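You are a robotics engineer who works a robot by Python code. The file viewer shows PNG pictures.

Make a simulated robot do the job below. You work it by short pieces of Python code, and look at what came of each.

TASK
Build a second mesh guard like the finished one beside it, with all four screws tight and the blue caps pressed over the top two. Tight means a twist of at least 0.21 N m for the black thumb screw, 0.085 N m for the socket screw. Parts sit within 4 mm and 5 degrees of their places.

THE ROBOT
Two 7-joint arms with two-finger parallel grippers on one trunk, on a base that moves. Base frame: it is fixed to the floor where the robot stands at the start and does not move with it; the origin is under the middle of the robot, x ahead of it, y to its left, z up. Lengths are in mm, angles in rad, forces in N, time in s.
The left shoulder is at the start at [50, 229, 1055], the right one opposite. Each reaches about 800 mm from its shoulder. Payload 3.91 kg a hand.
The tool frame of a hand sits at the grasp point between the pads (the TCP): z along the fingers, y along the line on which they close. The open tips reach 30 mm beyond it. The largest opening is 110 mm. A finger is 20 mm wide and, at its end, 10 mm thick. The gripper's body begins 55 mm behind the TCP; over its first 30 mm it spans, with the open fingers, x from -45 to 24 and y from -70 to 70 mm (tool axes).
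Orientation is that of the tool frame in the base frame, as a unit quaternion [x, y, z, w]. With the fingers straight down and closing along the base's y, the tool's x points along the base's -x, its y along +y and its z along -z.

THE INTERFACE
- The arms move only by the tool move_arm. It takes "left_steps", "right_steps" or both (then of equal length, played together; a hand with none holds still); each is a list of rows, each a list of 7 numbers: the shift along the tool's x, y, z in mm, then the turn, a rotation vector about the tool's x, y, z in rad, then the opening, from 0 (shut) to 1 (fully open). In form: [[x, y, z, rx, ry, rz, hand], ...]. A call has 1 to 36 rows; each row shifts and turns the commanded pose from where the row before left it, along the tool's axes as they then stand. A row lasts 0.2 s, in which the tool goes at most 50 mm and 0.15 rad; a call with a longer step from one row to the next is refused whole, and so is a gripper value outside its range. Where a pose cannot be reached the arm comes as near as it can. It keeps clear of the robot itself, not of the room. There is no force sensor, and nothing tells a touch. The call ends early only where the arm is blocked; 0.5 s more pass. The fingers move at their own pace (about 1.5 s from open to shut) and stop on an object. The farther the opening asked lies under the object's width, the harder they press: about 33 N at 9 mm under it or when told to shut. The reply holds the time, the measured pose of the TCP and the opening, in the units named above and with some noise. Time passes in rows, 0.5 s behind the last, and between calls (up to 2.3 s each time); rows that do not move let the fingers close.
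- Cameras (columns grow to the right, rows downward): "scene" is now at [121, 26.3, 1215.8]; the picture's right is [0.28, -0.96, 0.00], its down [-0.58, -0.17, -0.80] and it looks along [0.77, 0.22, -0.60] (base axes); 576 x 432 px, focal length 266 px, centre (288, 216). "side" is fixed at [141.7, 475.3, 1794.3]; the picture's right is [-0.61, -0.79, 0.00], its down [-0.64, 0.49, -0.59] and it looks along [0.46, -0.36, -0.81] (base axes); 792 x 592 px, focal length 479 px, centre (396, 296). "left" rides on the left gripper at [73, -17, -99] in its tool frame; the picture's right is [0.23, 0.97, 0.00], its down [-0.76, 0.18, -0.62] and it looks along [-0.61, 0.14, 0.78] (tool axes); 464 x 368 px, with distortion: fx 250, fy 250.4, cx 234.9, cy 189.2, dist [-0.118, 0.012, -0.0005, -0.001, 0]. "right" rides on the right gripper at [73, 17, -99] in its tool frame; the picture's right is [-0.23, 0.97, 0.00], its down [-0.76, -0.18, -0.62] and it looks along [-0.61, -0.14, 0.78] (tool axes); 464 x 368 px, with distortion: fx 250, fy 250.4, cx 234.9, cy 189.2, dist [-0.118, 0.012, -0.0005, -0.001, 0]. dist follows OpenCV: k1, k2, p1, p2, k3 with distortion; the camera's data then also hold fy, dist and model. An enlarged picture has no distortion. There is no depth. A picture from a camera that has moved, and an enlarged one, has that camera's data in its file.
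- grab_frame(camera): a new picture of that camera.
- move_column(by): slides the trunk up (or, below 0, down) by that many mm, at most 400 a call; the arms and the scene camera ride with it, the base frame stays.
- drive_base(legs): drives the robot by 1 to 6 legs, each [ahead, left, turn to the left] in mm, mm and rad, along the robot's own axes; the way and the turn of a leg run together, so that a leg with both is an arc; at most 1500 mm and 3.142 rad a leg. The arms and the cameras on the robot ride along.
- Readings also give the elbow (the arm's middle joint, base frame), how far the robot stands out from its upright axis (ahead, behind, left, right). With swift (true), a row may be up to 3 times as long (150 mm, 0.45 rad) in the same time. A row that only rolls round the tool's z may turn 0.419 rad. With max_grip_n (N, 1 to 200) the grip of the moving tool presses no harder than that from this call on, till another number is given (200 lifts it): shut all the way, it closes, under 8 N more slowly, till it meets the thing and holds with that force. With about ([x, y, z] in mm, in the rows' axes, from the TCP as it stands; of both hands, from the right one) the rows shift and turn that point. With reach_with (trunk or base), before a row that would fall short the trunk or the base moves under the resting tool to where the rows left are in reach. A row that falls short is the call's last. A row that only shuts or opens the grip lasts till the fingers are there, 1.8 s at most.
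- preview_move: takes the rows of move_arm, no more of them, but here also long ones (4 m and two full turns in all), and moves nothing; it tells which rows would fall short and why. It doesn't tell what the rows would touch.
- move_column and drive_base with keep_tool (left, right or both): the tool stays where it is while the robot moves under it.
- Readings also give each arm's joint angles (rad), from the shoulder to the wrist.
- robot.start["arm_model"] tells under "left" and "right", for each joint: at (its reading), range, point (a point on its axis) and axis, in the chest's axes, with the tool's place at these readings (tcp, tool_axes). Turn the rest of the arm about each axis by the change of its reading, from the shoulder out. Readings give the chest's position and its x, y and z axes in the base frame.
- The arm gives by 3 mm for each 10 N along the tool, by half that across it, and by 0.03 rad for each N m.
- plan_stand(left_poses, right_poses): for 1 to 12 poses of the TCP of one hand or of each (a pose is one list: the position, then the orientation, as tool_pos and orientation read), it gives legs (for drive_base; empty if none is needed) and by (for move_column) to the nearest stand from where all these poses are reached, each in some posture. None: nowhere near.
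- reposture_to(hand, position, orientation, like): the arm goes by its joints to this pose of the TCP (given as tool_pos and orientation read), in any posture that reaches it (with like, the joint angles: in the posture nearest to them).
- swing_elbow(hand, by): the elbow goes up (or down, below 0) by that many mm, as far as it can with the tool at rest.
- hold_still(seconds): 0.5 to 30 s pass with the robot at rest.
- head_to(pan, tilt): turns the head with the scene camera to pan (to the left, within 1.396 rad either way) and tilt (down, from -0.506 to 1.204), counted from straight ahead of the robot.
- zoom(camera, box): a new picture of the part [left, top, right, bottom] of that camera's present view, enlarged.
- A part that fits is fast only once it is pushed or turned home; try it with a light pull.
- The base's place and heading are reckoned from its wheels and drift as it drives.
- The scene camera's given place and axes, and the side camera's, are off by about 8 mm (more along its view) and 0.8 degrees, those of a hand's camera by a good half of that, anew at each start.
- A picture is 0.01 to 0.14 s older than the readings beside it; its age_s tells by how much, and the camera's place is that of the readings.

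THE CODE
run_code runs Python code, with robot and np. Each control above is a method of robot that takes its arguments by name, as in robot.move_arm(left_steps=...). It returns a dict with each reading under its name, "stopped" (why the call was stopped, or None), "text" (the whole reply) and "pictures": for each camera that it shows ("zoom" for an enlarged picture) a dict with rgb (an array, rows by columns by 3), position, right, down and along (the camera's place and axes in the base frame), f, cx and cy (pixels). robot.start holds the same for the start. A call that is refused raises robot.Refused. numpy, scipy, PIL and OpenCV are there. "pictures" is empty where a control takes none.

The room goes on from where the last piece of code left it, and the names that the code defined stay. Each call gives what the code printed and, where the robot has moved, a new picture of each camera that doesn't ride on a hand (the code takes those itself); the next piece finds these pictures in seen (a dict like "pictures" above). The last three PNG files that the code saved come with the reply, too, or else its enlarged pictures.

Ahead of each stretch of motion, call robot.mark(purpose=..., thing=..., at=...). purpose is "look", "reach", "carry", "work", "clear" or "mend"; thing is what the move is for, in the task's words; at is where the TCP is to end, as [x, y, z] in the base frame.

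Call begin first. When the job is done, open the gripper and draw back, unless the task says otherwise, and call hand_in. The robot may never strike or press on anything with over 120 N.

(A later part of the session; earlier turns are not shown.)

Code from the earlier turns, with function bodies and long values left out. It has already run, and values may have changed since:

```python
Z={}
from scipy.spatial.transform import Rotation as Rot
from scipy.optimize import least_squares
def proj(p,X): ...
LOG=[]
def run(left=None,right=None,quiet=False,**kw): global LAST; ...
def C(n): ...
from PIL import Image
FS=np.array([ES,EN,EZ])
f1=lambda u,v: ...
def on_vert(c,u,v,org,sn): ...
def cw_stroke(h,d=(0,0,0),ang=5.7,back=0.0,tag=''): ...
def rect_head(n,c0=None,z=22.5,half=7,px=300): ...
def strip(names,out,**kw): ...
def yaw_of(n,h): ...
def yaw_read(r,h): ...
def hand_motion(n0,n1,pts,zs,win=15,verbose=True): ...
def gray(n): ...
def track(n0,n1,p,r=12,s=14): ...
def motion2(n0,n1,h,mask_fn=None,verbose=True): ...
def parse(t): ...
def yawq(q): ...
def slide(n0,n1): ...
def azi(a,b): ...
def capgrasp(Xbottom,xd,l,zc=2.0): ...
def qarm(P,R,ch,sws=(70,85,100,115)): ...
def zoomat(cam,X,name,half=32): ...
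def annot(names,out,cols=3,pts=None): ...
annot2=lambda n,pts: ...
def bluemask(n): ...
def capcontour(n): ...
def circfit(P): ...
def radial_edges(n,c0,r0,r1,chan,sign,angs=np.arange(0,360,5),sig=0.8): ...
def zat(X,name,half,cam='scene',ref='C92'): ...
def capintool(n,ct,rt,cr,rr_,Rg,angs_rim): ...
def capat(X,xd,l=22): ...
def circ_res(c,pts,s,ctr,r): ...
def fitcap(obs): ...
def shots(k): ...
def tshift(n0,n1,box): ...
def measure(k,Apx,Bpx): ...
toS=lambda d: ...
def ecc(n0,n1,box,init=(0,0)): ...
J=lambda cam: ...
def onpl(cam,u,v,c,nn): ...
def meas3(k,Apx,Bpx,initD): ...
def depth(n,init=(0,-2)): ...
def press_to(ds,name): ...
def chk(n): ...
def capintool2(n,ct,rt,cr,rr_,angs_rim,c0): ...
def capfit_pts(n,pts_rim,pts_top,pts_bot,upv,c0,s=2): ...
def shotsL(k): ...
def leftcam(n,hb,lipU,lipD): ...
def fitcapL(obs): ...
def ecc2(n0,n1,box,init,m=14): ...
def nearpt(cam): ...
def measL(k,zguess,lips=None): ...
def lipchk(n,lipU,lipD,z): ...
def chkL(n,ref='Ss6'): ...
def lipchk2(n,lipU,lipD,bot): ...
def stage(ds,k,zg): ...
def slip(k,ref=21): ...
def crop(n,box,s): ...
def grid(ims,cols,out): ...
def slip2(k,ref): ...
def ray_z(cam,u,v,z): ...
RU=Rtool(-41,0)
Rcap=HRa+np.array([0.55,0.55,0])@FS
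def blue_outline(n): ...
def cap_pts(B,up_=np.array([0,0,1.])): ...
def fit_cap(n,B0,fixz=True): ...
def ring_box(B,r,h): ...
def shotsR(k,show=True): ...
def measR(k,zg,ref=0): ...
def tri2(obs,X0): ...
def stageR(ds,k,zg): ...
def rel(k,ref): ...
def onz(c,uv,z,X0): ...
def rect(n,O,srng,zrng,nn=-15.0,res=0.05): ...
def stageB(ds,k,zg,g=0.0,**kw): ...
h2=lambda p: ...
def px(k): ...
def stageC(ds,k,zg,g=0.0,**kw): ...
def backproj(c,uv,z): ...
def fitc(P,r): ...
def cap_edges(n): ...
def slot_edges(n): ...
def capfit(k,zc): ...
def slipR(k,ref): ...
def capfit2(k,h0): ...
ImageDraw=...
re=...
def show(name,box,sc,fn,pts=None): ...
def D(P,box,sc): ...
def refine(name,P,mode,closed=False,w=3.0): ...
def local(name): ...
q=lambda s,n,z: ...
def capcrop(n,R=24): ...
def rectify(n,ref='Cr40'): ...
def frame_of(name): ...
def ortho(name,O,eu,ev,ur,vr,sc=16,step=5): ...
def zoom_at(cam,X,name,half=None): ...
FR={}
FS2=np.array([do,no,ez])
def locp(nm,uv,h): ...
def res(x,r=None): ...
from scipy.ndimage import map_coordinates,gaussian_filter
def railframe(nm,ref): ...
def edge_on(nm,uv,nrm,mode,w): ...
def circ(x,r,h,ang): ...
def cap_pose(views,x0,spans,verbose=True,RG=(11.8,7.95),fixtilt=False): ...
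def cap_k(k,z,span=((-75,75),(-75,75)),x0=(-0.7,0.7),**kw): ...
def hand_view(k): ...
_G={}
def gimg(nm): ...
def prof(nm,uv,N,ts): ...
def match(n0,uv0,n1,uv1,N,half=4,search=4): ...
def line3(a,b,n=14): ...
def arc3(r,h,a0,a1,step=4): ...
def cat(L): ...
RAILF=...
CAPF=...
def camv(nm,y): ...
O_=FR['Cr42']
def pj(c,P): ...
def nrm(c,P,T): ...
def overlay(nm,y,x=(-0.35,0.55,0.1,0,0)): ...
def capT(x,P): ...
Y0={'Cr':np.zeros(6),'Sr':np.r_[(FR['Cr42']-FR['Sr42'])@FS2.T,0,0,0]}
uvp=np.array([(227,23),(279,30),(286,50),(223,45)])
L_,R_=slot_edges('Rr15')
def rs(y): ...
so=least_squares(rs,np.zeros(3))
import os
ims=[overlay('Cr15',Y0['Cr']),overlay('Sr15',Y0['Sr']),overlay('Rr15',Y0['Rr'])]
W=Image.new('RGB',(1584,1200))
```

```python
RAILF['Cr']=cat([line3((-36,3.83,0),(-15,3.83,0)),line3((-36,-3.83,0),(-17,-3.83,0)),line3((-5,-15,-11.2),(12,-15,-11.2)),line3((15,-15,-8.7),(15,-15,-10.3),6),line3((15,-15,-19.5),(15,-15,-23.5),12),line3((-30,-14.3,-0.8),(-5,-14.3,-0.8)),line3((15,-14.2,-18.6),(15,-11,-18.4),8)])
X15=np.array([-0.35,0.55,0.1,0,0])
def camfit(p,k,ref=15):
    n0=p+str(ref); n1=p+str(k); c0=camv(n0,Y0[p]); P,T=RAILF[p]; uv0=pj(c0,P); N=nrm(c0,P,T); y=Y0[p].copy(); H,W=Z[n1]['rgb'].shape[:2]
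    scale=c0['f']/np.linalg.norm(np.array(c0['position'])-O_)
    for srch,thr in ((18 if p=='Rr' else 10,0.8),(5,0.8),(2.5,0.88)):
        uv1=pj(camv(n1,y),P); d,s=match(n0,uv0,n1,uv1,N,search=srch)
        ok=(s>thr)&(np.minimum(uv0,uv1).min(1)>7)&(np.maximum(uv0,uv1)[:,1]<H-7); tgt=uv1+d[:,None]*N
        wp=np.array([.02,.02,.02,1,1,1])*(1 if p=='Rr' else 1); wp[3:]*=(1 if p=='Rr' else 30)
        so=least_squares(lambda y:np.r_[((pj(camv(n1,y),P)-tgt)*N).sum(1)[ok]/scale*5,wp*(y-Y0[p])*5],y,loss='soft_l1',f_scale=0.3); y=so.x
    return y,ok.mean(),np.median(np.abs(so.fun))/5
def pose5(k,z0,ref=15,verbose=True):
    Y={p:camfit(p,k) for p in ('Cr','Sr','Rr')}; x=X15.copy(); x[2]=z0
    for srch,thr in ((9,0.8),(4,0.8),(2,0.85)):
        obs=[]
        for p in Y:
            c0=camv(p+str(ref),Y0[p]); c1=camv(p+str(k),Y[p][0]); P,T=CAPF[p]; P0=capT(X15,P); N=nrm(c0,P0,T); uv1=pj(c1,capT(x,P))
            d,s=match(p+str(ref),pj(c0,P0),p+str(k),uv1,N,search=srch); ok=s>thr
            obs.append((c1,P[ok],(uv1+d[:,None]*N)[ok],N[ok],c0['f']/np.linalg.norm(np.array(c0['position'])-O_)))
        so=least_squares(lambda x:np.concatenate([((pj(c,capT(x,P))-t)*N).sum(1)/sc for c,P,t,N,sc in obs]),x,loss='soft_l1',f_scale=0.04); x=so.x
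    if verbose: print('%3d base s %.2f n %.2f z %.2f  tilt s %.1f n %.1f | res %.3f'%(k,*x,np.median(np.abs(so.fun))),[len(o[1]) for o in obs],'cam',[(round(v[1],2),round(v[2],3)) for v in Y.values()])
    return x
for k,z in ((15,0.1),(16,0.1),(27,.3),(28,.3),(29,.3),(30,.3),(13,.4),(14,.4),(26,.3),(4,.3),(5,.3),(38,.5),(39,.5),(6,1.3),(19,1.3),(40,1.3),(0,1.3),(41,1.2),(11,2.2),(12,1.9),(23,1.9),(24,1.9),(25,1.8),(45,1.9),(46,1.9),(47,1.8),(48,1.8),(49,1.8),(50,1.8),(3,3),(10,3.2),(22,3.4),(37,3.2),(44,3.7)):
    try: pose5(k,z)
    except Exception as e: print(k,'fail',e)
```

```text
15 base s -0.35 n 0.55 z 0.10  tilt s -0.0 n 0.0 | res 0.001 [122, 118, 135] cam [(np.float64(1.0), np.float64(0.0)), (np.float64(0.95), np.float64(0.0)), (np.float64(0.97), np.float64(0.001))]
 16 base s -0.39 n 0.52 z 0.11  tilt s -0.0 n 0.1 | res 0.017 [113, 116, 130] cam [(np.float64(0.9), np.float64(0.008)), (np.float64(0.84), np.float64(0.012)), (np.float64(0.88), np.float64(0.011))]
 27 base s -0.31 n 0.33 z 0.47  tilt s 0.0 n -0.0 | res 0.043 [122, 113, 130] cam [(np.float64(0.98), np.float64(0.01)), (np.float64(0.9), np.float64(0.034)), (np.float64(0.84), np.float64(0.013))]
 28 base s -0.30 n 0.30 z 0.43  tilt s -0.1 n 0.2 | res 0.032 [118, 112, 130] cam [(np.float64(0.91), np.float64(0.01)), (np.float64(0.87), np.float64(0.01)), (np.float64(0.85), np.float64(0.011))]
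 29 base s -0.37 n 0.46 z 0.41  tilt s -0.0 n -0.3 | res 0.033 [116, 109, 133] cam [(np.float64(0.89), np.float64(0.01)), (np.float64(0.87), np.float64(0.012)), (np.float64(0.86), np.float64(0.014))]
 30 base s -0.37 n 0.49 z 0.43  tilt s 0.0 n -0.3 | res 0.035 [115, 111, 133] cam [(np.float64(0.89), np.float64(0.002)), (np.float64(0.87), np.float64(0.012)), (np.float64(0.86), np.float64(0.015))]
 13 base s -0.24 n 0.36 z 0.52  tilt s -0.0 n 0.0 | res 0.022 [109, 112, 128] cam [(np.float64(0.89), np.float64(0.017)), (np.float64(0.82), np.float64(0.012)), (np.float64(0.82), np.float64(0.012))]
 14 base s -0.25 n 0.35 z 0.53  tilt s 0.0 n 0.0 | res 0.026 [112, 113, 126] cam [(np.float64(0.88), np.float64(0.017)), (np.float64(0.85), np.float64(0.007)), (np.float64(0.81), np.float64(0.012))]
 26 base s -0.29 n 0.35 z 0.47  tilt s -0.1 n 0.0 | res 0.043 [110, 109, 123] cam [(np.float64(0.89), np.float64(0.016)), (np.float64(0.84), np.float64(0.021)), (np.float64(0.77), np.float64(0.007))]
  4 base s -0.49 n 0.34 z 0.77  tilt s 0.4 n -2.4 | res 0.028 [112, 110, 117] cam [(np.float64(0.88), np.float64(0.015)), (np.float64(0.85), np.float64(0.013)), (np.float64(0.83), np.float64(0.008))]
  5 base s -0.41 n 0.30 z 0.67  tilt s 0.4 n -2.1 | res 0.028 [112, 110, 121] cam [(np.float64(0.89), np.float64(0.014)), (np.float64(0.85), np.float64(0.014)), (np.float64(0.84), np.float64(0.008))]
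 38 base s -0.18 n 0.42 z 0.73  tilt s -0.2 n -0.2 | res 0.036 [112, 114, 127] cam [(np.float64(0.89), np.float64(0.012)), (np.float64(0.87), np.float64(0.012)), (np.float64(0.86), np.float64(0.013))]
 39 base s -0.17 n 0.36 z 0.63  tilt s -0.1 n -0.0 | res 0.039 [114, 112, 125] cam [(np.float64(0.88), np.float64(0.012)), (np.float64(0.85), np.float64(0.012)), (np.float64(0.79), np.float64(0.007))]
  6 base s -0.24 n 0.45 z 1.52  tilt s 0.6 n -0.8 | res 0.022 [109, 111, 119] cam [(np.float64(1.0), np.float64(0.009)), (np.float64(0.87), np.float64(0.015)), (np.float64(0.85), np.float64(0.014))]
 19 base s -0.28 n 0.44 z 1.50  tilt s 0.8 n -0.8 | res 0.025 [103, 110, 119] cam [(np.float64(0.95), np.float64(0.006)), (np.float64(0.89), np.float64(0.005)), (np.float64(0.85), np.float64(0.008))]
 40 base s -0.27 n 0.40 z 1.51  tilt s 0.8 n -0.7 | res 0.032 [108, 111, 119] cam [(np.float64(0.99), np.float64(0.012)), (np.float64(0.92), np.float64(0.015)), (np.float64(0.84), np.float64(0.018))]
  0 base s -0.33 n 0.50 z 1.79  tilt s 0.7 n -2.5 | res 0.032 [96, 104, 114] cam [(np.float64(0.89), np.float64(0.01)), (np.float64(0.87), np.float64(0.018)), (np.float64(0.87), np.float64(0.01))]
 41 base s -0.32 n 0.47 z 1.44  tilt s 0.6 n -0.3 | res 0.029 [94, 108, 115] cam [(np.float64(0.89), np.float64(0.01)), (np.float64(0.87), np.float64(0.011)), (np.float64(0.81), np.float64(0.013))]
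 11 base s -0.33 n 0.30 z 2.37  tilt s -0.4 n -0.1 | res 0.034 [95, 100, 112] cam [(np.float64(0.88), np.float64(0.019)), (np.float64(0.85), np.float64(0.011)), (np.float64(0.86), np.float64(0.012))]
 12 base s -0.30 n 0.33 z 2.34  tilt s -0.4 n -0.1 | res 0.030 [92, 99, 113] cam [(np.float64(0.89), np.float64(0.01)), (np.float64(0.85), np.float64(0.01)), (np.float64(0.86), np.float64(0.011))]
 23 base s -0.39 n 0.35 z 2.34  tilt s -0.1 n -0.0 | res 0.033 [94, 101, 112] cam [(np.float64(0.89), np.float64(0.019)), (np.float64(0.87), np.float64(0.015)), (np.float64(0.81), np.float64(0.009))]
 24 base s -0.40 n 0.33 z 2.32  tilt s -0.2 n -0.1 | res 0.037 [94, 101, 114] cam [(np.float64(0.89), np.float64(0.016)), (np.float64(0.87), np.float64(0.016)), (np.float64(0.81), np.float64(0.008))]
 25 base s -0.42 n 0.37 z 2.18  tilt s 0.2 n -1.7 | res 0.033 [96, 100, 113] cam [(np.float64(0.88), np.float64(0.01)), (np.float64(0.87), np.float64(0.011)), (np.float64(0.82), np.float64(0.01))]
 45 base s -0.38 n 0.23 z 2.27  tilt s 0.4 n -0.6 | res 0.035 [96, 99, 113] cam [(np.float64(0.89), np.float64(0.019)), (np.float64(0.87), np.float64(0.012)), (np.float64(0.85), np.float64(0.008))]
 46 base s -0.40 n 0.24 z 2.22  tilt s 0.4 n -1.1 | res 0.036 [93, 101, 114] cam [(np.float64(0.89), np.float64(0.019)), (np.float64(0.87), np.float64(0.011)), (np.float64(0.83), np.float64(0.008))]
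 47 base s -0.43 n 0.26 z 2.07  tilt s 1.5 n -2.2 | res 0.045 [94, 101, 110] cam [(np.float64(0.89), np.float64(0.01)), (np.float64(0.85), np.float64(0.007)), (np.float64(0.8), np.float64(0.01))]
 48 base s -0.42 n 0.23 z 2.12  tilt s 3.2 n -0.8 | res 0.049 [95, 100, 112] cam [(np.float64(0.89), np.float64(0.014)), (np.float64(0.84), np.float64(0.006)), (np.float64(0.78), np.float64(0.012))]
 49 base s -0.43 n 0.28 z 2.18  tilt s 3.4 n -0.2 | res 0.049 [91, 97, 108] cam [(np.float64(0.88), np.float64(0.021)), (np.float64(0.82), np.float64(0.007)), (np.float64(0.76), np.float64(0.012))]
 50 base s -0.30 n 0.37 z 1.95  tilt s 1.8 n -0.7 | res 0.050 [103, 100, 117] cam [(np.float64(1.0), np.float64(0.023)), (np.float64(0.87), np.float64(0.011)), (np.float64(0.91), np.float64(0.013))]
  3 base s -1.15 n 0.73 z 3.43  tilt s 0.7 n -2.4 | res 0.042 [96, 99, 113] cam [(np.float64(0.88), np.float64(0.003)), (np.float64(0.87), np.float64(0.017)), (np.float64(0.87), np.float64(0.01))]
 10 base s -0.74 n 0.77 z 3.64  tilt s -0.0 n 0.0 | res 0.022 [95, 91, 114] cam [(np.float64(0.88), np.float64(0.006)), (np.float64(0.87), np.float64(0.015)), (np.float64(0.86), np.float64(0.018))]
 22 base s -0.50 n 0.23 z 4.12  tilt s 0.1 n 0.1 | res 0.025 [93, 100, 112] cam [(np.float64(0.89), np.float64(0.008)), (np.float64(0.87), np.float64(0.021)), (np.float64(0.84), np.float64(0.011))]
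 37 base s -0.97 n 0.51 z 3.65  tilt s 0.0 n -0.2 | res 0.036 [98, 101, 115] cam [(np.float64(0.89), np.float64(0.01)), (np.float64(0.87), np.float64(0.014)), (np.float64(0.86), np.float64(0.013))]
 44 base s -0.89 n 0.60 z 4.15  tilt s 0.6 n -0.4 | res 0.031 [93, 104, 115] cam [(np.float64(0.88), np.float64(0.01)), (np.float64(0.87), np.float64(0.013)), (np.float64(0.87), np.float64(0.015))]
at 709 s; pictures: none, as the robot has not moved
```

```python
def addrect(n,p,k):
    ref=p+'15'; Z[p+str(k)]={**Z[ref],'rgb':rectify(n,ref)}; _G.pop(p+str(k),None)
def pose2(k,z0,views=('Cr','Sr'),ref=15):
    Y={p:camfit(p,k) for p in views}; x=X15.copy(); x[2]=z0
    for srch,thr in ((9,0.75),(4,0.75),(2.5,0.8)):
        obs=[]
        for p in Y:
            c0=camv(p+str(ref),Y0[p]); c1=camv(p+str(k),Y[p][0]); P,T=CAPF[p]; P0=capT(X15,P); N=nrm(c0,P0,T); uv1=pj(c1,capT(x,P))
            d,s=match(p+str(ref),pj(c0,P0),p+str(k),uv1,N,search=srch); ok=s>thr
            obs.append((c1,P[ok],(uv1+d[:,None]*N)[ok],N[ok],c0['f']/np.linalg.norm(np.array(c0['position'])-O_)))
        so=least_squares(lambda x:np.concatenate([((pj(c,capT(x,P))-t)*N).sum(1)/sc for c,P,t,N,sc in obs]+[3*(x[:2]-[-0.3,0.37])]),x,loss='soft_l1',f_scale=0.04); x=so.x
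    print('%3d base s %.2f n %.2f z %.2f  tilt s %.1f n %.1f | res %.3f'%(k,*x,np.median(np.abs(so.fun))),[len(o[1]) for o in obs],[(round(float(v[1]),2),round(float(v[2]),3)) for v in Y.values()]); return x
for k in (27,38,39,40): pose2(k,0.8)
ims=[]
for k,(cn,sn) in enumerate((('C102','S307'),('C104','S309'),('C105','S310'),('C112','S317'),('C113','S318'),('C114','S319'),('C115','S320'),('C116','S321'),('C118','S343'),('C118','S335'),('C119','S324')),900):
    addrect(cn,'Cr',k); addrect(sn,'Sr',k); print(cn,sn,end=' '); pose2(k,1.0)
for k,sn in enumerate(['S321','S330','S331','S332','S333','S334','S335','S340','S341','S342','S343','S324'],920):
    im=Image.fromarray(rectify(sn,'Sr15')).crop((200,230,500,530)); ImageDraw.Draw(im).text((5,5),sn,fill=(255,255,0)); ims.append(im)
grid(ims,6,'o.png')
```

```text
27 base s -0.31 n 0.36 z 0.46  tilt s 0.1 n -0.1 | res 0.059 [122, 116] [(0.98, 0.01), (0.9, 0.034)]
 38 base s -0.30 n 0.37 z 0.82  tilt s -0.2 n -0.2 | res 0.054 [113, 115] [(0.89, 0.012), (0.87, 0.012)]
 39 base s -0.26 n 0.36 z 0.69  tilt s -0.1 n -0.1 | res 0.047 [114, 115] [(0.88, 0.012), (0.85, 0.012)]
 40 base s -0.30 n 0.41 z 1.52  tilt s 0.8 n -0.7 | res 0.037 [110, 112] [(0.99, 0.012), (0.92, 0.015)]
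C102 S307 900 base s -0.30 n 0.37 z 1.24  tilt s -0.8 n 0.4 | res 0.085 [87, 110] [(0.91, 0.016), (0.79, 0.01)]
C104 S309 901 base s -0.31 n 0.39 z 0.94  tilt s -0.6 n 0.2 | res 0.096 [90, 113] [(0.9, 0.018), (0.79, 0.011)]
C105 S310 902 base s -0.31 n 0.40 z 1.48  tilt s 0.0 n -0.2 | res 0.056 [110, 115] [(0.99, 0.018), (0.87, 0.019)]
C112 S317 903 base s -0.30 n 0.38 z 0.77  tilt s -0.1 n -0.3 | res 0.066 [94, 114] [(0.91, 0.015), (0.79, 0.01)]
C113 S318 904 base s -0.30 n 0.37 z 0.77  tilt s -0.0 n -0.2 | res 0.059 [93, 110] [(0.9, 0.014), (0.79, 0.011)]
C114 S319 905 base s -0.30 n 0.38 z 0.85  tilt s -0.3 n -0.1 | res 0.078 [89, 114] [(0.9, 0.019), (0.79, 0.01)]
C115 S320 906 base s -0.30 n 0.54 z 1.54  tilt s 1.2 n -0.9 | res 0.172 [102, 113] [(0.91, 0.012), (0.92, 0.037)]
C116 S321 907 base s -0.31 n 0.49 z 1.55  tilt s -0.2 n -0.4 | res 0.134 [68, 71] [(0.78, 0.038), (0.87, 0.019)]
C118 S343 908 base s -0.32 n 0.64 z 1.51  tilt s -0.7 n -0.9 | res 0.135 [67, 74] [(0.99, 0.058), (0.87, 0.018)]
C118 S335 909 base s -0.31 n 0.57 z 1.54  tilt s -0.8 n -0.8 | res 0.162 [66, 75] [(0.99, 0.058), (0.87, 0.019)]
C119 S324 910 base s -0.36 n 0.54 z 1.52  tilt s -0.6 n -0.5 | res 0.157 [100, 116] [(0.73, 0.049), (0.81, 0.017)]
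at 709 s; pictures: o.png
```

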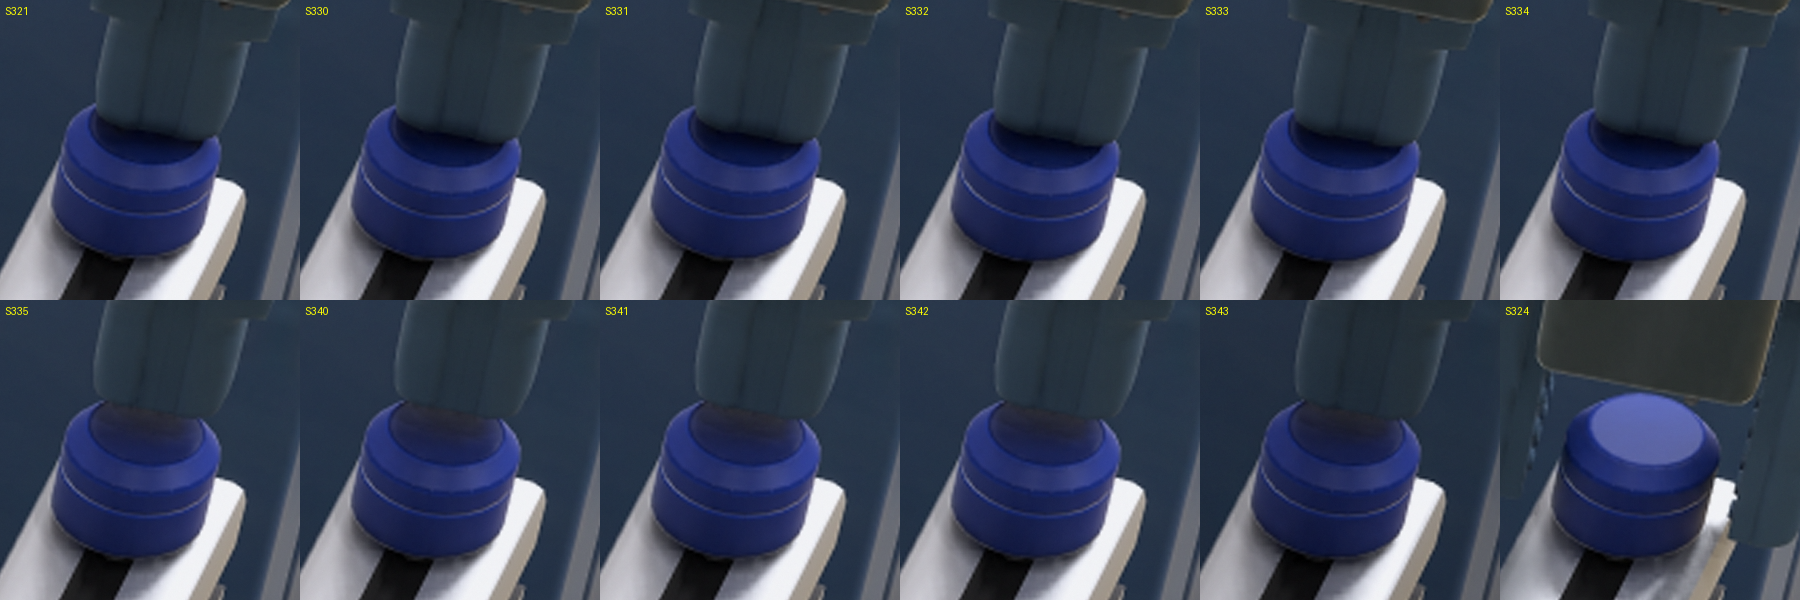

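```python
def side_z(k):
    y=camfit('Sr',k)[0]; p='Sr'; c0=camv('Sr15',Y0[p]); c1=camv('Sr%d'%k,y); P,T=cat([arc3(11.9,0.3,150,240),arc3(11.8,7.95,140,240)]); x=X15.copy(); x[2]=1
    for srch in (6,3):
        P0=capT(X15,P); N=nrm(c0,P0,T); uv1=pj(c1,capT(x,P)); d,s=match('Sr15',pj(c0,P0),'Sr%d'%k,uv1,N,search=srch); ok=s>0.75; t=uv1+d[:,None]*N
        so=least_squares(lambda w:((pj(c1,capT(np.r_[-0.3,w,0,0],P))-t)*N).sum(1)[ok],x[1:3],loss='soft_l1',f_scale=0.3); x[0]=-0.3; x[1:3]=so.x
    return x[1:3].round(2),y[:3].round(2)
for k,sn in enumerate(['S321','S330','S331','S332','S333','S334','S335','S324'],920):
    addrect(sn,'Sr',k); print(sn,side_z(k))
for k in (40,38,39,27,13,15): print(k,side_z(k))
for i in range(154,163):
    t=LOG[i]; print(i,re.search(r'left_joints?[^:]*: (\[[^\]]*\])',t).group(1) if re.search(r'left_joints?[^:]*: (\[[^\]]*\])',t) else '', re.findall(r'chest[^:]*: (\[[^\]]*\])',t)[:1])
print(LOG[159][:1500])
```

```text
S321 (array([0.36, 1.65]), array([-0.35,  0.16, -0.66]))
S330 (array([0.21, 1.27]), array([-0.37,  0.16, -0.65]))
S331 (array([0.31, 1.26]), array([-0.44,  0.15, -0.6 ]))
S332 (array([0.31, 0.83]), array([-0.27,  0.17, -0.74]))
S333 (array([0.27, 0.78]), array([-0.39,  0.15, -0.64]))
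S334 (array([0.31, 0.74]), array([-0.52,  0.13, -0.57]))
S335 (array([0.36, 1.46]), array([-0.33,  0.16, -0.7 ]))
S324 (array([0.4 , 1.52]), array([ 0.02,  0.22, -0.91]))
40 (array([0.13, 1.74]), array([-0.48,  0.1 , -0.59]))
38 (array([0.37, 0.73]), array([-0.82,  0.05, -0.39]))
39 (array([0.39, 0.67]), array([-0.66,  0.07, -0.5 ]))
27 (array([0.33, 0.54]), array([-0.25,  0.11, -0.7 ]))
13 (array([0.42, 0.58]), array([-1.1,  0. , -0.1]))
15 (array([0.56, 0.06]), array([-1.3,  0. ,  0. ]))
154 [1.742, -0.091, -1.637, 1.086, -1.543, 1.23, 0.44] ['[257.9, -114.9, 1189.7]']
155 [1.751, -0.112, -1.627, 1.052, -1.534, 1.244, 0.426] ['[258.1, -116.3, 1197.7]']
156 [1.751, -0.11, -1.627, 1.054, -1.536, 1.243, 0.428] ['[257.9, -116.2, 1197.7]']
157 [1.749, -0.112, -1.627, 1.052, -1.536, 1.241, 0.426] ['[257.2, -115.8, 1197.9]']
158 [1.747, -0.113, -1.627, 1.047, -1.538, 1.239, 0.424] ['[255.2, -113.9, 1198.6]']
159 [1.745, -0.112, -1.628, 1.052, -1.541, 1.234, 0.428] ['[254.8, -113.7, 1198.6]']
160 [1.749, -0.112, -1.625, 1.051, -1.534, 1.243, 0.424] ['[257.3, -115.8, 1197.9]']
161 [1.756, -0.113, -1.621, 1.045, -1.531, 1.25, 0.421] ['[257.7, -115.9, 1198.1]']
162 [1.731, -0.093, -1.641, 1.091, -1.552, 1.222, 0.445] ['[257.7, -115.9, 1198.1]']
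time_s: 583.9
left_tool_pos: [760.5, -357.6, 1084.8]
left_orientation: [0.872, -0.449, 0.174, 0.088]
left_finger_gap: 0.0
left_joint angles: [1.745, -0.112, -1.628, 1.052, -1.541, 1.234, 0.428]
left_elbow: [635.7, -11.1, 1252.0]
right_tool_pos: [471.7, -547.4, 1102.2]
right_orientation: [-0.662, 0.745, -0.086, 0.015]
right_finger_gap: 19.4
right_joint angles: [1.796, 1.681, -1.407, 2.349, -1.475, 1.794, 2.157]
right_elbow: [192.1, -654.8, 1196.4]
left joints allow a turn about the tool's z of: [3.316, -2.618]
trunk travel left (down, up): [-417.0, 86.0]
robot x, y, heading: [261.0, -116.1, -0.192]
stands out: [593.0, 295.0, 295.0, 601.0]
chest position: [254.8, -113.7, 1198.6]
chest axes: [[0.9816, -0.191, 0.0025], [0.191, 0.9816, -0.001], [-0.0022, 0.0014, 1.0]]
head pan, tilt: [0.0, 0.85]
at 709 s; pictures: none, as the robot has not moved
```

```python
for k,z in ((17,0.9),(18,1.7),(31,1.6),(7,1.4),(8,1.8),(20,1.2),(33,5.8),(34,5.8),(35,5.8),(36,6.8)):
    try: pose5(k,z)
    except Exception as e: print(k,'fail',e)
N0=np.array([-0.3,0.0]); U=np.array([-0.72,0.69])
def at(L,z,b=(0,0)): return q(*(N0+L*U+np.array(b)),z)
robot.mark(purpose='work',thing='press the blue cap home over the right socket screw',at=[float(v) for v in at(1.5,35)])
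rows=[(at(0,38.4),RU,0.26),(at(0,38.4),RU,0.0),(at(0.8,38.4),RU,0.0),(at(1.6,38.3),RU,0.0),(at(1.6,37.6),RU,0.0)]
run(right=rows,quiet=True); shotsR(51); x=pose5(51,1.6)
```

```text
17 base s -0.31 n 1.05 z 0.50  tilt s -0.1 n 0.1 | res 0.054 [113, 112, 129] cam [(np.float64(0.9), np.float64(0.01)), (np.float64(0.87), np.float64(0.018)), (np.float64(0.86), np.float64(0.007))]
 18 base s -0.19 n 0.57 z 1.58  tilt s 1.1 n 0.5 | res 0.039 [97, 100, 121] cam [(np.float64(0.89), np.float64(0.01)), (np.float64(0.87), np.float64(0.014)), (np.float64(0.89), np.float64(0.011))]
 31 base s -0.33 n 0.49 z 1.66  tilt s 0.1 n -0.1 | res 0.038 [98, 101, 120] cam [(np.float64(0.89), np.float64(0.01)), (np.float64(0.87), np.float64(0.012)), (np.float64(0.88), np.float64(0.009))]
  7 base s -0.17 n 0.48 z 1.38  tilt s -0.1 n -0.0 | res 0.034 [96, 104, 116] cam [(np.float64(0.9), np.float64(0.008)), (np.float64(0.84), np.float64(0.008)), (np.float64(0.85), np.float64(0.012))]
  8 base s -0.17 n 0.51 z 1.87  tilt s 0.0 n -0.0 | res 0.022 [93, 99, 116] cam [(np.float64(0.89), np.float64(0.006)), (np.float64(0.85), np.float64(0.011)), (np.float64(0.84), np.float64(0.013))]
 20 base s -0.30 n 0.47 z 1.38  tilt s 0.3 n 0.2 | res 0.031 [96, 106, 113] cam [(np.float64(0.89), np.float64(0.005)), (np.float64(0.89), np.float64(0.023)), (np.float64(0.83), np.float64(0.01))]
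 33 base s -1.38 n 0.84 z 6.00  tilt s 0.0 n -0.0 | res 0.034 [97, 106, 115] cam [(np.float64(0.85), np.float64(0.017)), (np.float64(0.87), np.float64(0.015)), (np.float64(0.78), np.float64(0.007))]
 34 base s 0.04 n 0.37 z 6.01  tilt s 0.0 n -0.2 | res 0.044 [95, 103, 112] cam [(np.float64(0.89), np.float64(0.017)), (np.float64(0.87), np.float64(0.015)), (np.float64(0.82), np.float64(0.014))]
 35 base s 0.03 n 0.38 z 6.01  tilt s 0.0 n -0.2 | res 0.043 [95, 105, 112] cam [(np.float64(0.89), np.float64(0.01)), (np.float64(0.87), np.float64(0.015)), (np.float64(0.83), np.float64(0.014))]
 36 base s -0.38 n 0.47 z 7.18  tilt s 0.1 n -0.1 | res 0.038 [95, 102, 114] cam [(np.float64(0.88), np.float64(0.008)), (np.float64(0.87), np.float64(0.013)), (np.float64(0.76), np.float64(0.018))]
51 read [-0.77 -0.59 35.86] cmd [-1.45  1.1  37.6 ] tilt [-0.44  0.17] gap 22.2
 51 base s -0.64 n 0.63 z 1.66  tilt s 2.2 n -2.1 | res 0.054 [93, 96, 113] cam [(np.float64(0.88), np.float64(0.008)), (np.float64(0.87), np.float64(0.007)), (np.float64(0.88), np.float64(0.007))]
at 711 s; pictures: scene, side, m.png
```

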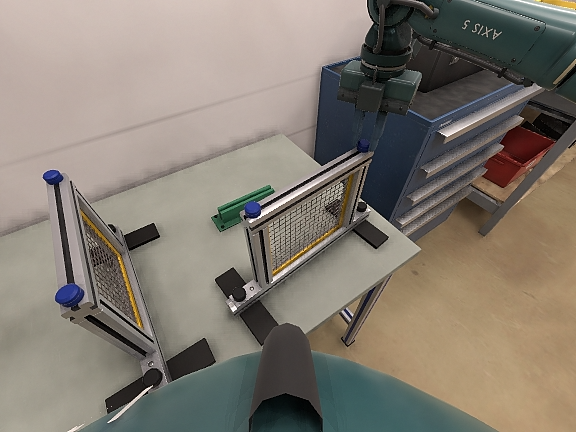

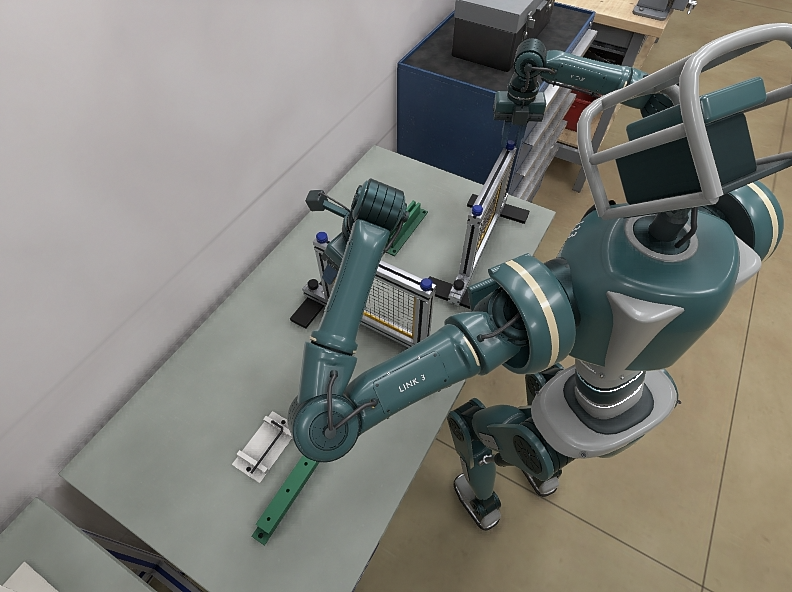

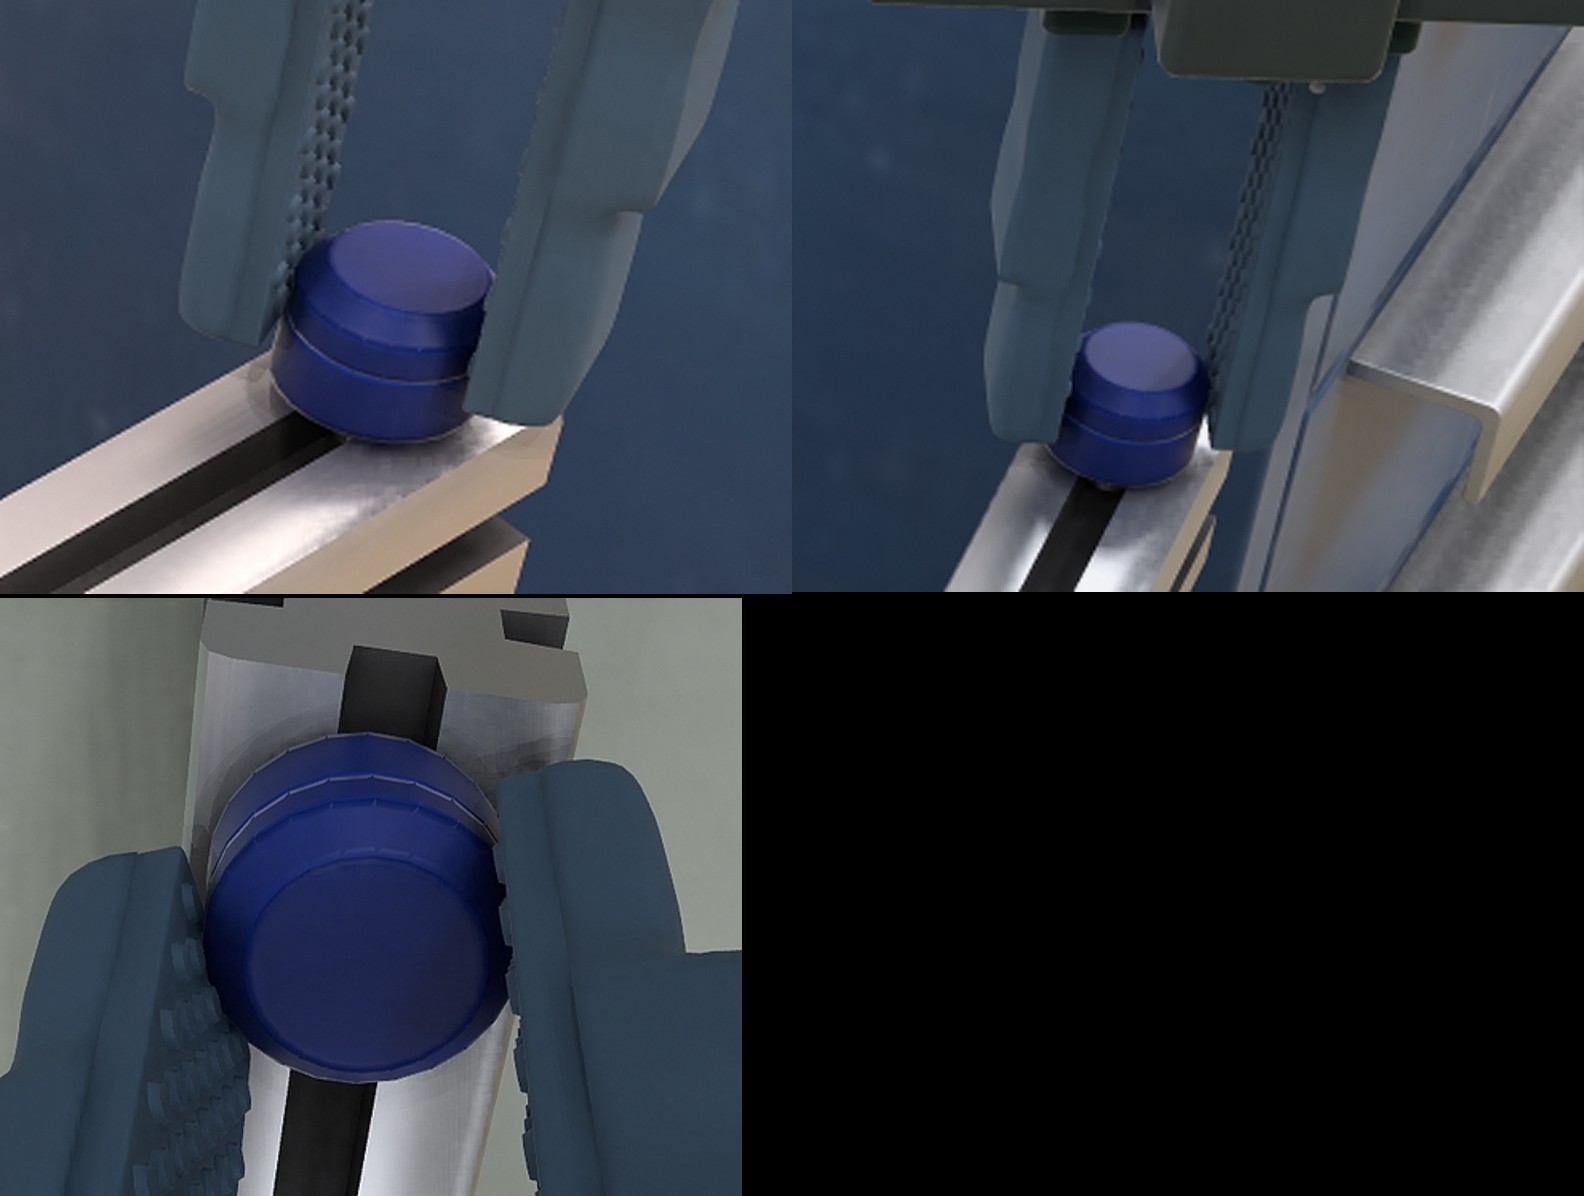

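```python
def tilted(ts,tn):
    Rd=Rot.from_rotvec(np.radians([tn,-ts,0])@FS).as_matrix(); return Rd
def pose_t(L,z,ts,tn,b=(0,0),h=31.0):
    Rd=tilted(ts,tn); P=at(L,z,b); v=np.array([0,0,h]); return (P-v+Rd@v,Rd@RU,0.0)
rows=[pose_t(1.6,37.6,0.7,-0.7),pose_t(1.6,37.4,1.4,-1.4),pose_t(1.6,37.0,2.1,-2.1),pose_t(1.6,36.0,2.1,-2.1,(0,0.1)),pose_t(1.6,35.0,2.1,-2.1,(0,0.2))]
print((FS@(rows[-1][0]-Rcap)).round(2), np.degrees(FS@(-rows[-1][1][:,2]))[:2].round(2))
run(right=rows,quiet=True); shotsR(52); x=pose5(52,1.1)
```

```text
[-2.59  2.44 34.96] [-2.1  2.1]
52 read [-1.26  1.39 34.95] cmd [-2.59  2.44 34.96] tilt [-2.64  2.18] gap 22.2
 52 base s -0.56 n 0.57 z 1.16  tilt s -0.1 n -0.1 | res 0.068 [102, 107, 116] cam [(np.float64(0.88), np.float64(0.01)), (np.float64(0.87), np.float64(0.006)), (np.float64(0.76), np.float64(0.013))]
at 712 s; pictures: scene, side, m.png
```

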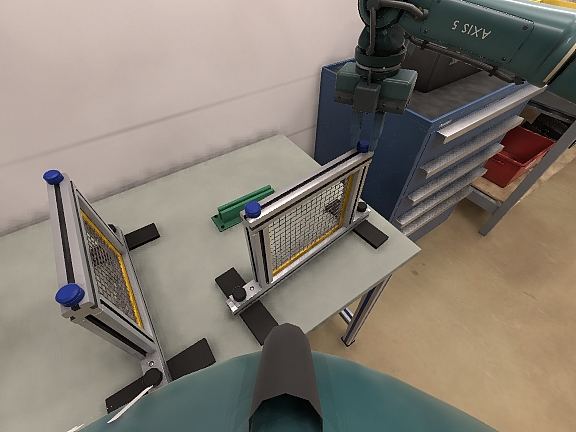

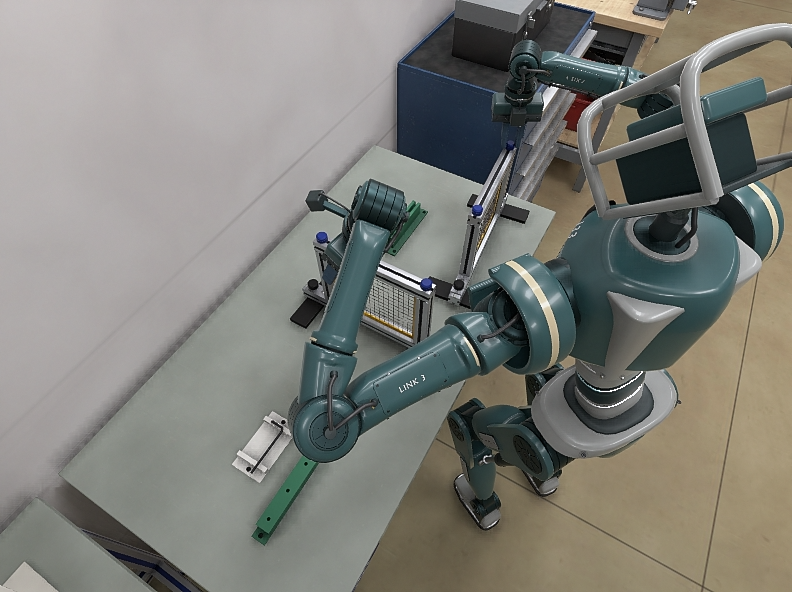

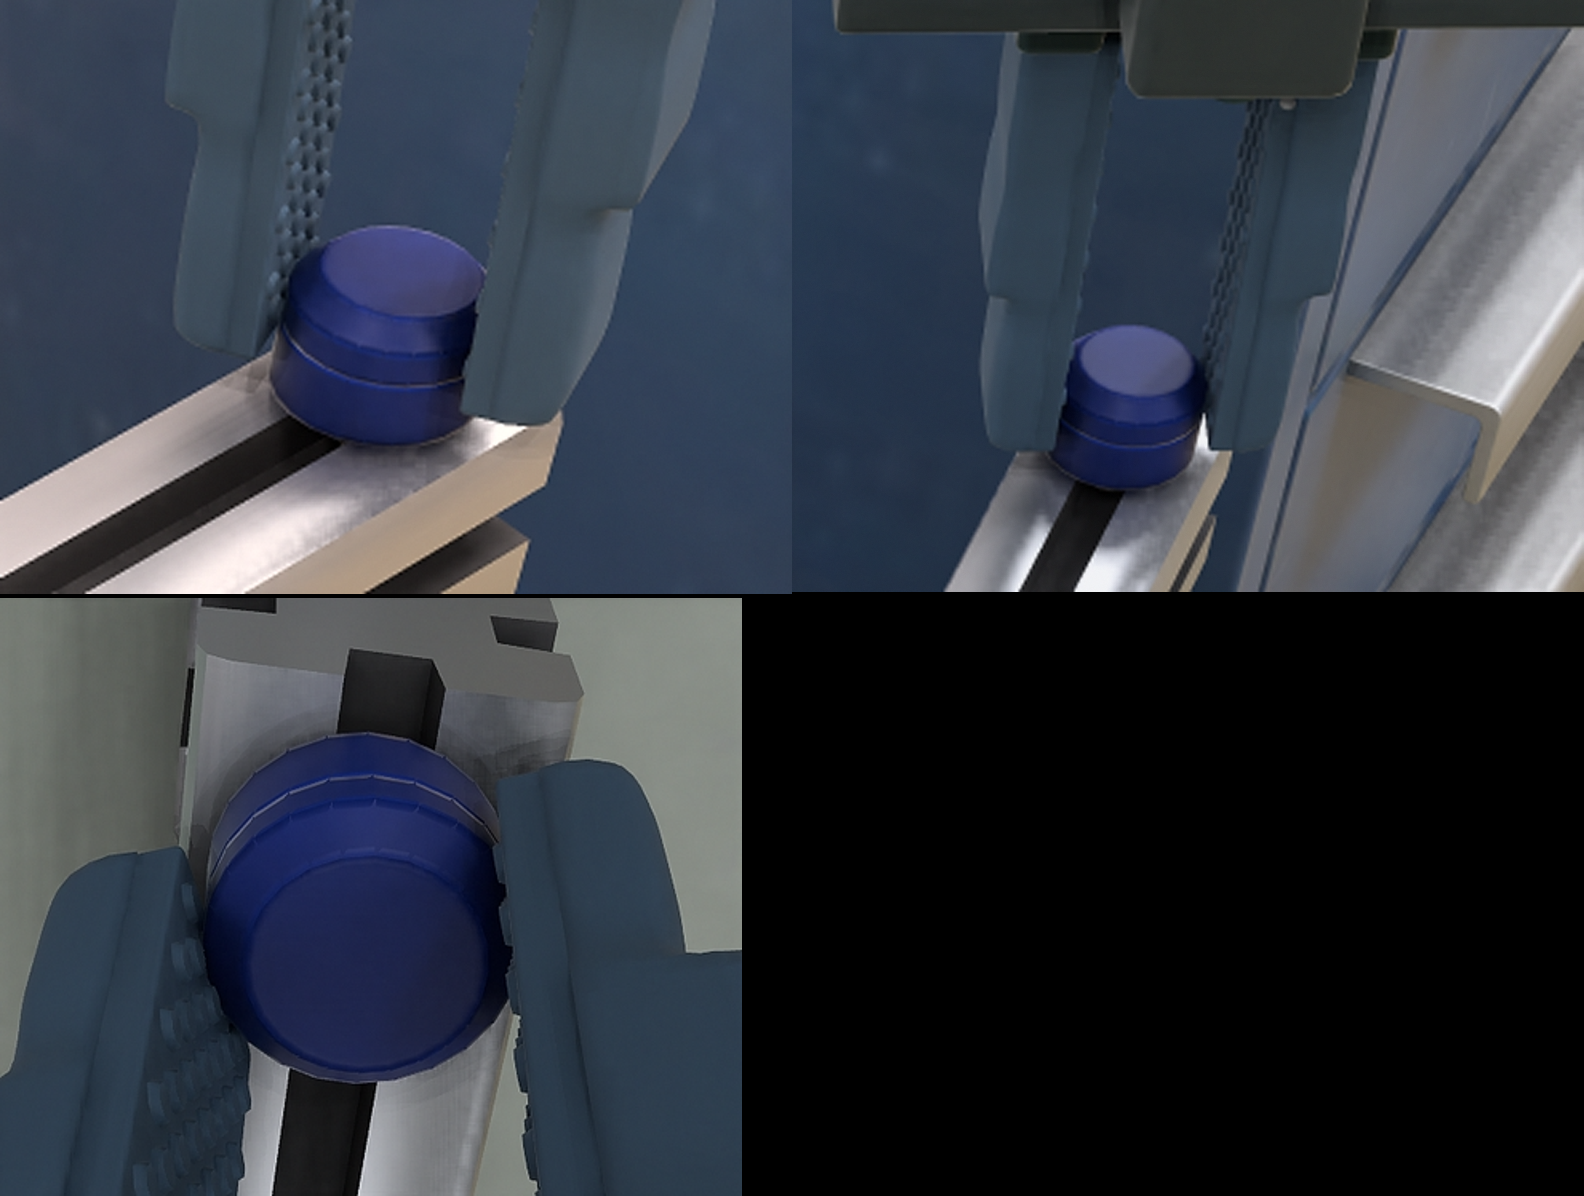

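```python
def prow(z,L=1.7): return pose_t(L,z,2.1,-2.1,(0,0.2+0.11*(35-z)))
run(right=[prow(z) for z in (33.8,32.5,31.2)],quiet=True); shotsR(53); x=pose5(53,0.7)
```

```text
53 read [-2.43  0.94 32.79] cmd [-2.66  2.93 31.16] tilt [-2.67  2.12] gap 22.2
 53 base s -0.36 n 0.31 z 0.60  tilt s -0.1 n 0.0 | res 0.050 [107, 113, 123] cam [(np.float64(0.89), np.float64(0.019)), (np.float64(0.87), np.float64(0.006)), (np.float64(0.75), np.float64(0.014))]
at 713 s; pictures: scene, side, m.png
```

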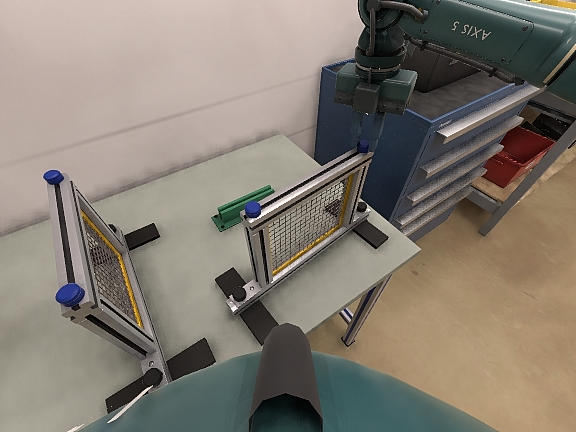

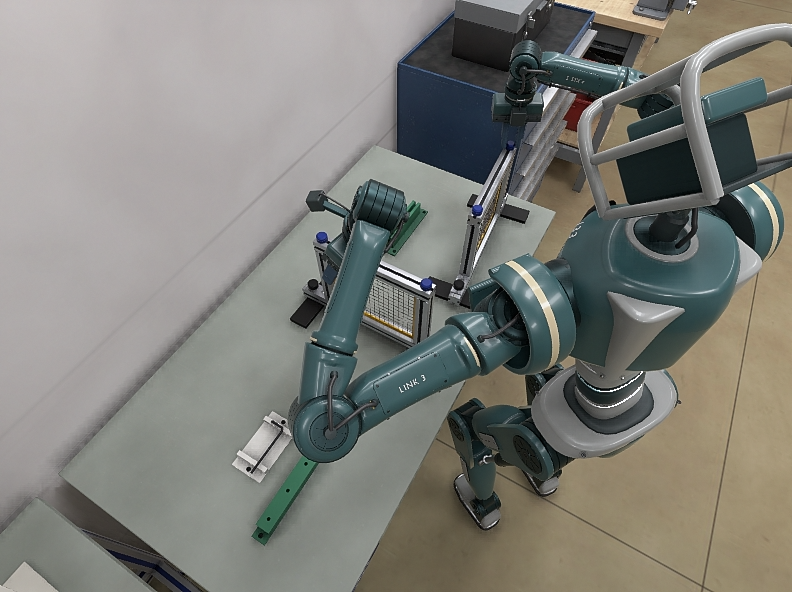

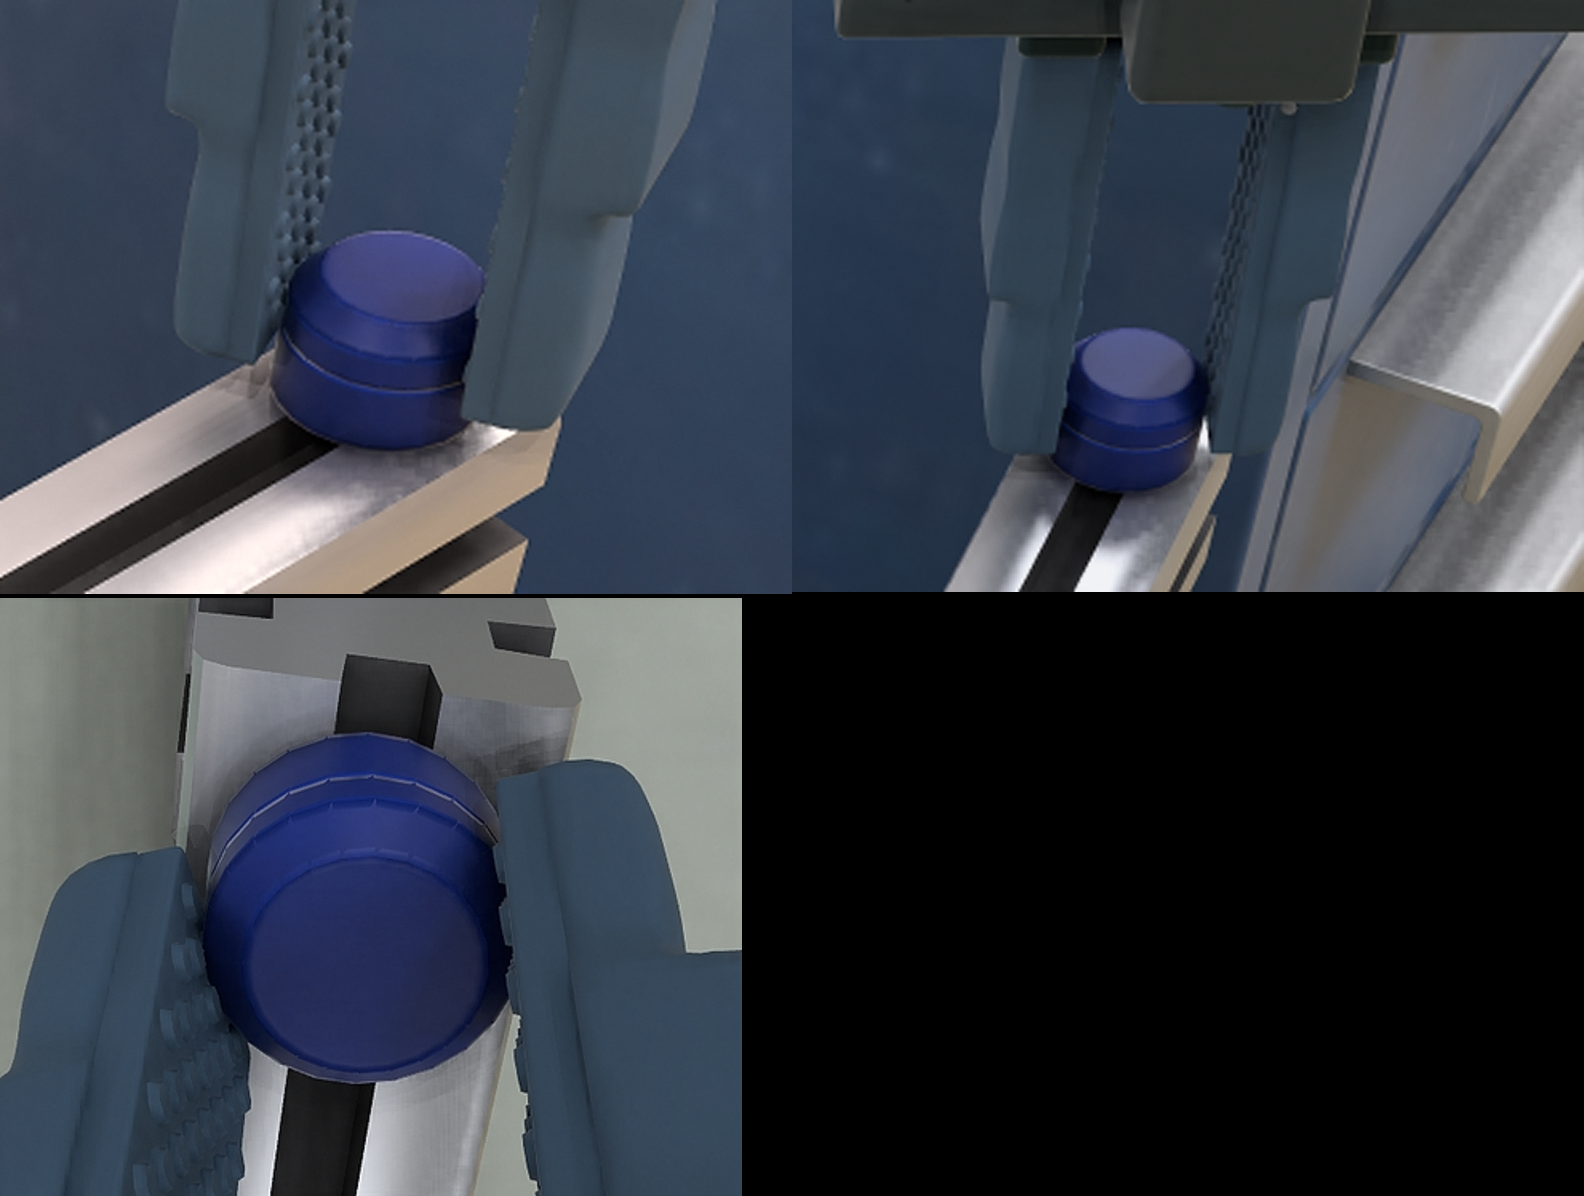

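```python
run(right=[prow(z,1.9) for z in (30,28.7,27.4)],quiet=True); shotsR(54); x=pose5(54,0.5); slipR(54,52)
```

```text
54 read [-1.62 -0.58 33.36] cmd [-2.8   3.48 27.36] tilt [-2.76  2.06] gap 22.2
 54 base s -0.31 n 0.31 z 0.56  tilt s -0.2 n 0.2 | res 0.052 [108, 113, 124] cam [(np.float64(0.88), np.float64(0.016)), (np.float64(0.87), np.float64(0.01)), (np.float64(0.76), np.float64(0.015))]
  slip px (array([-0.21,  0.15]), 0.95) (array([-0.48,  0.22]), 0.95)
at 714 s; pictures: scene, side, m.png
```

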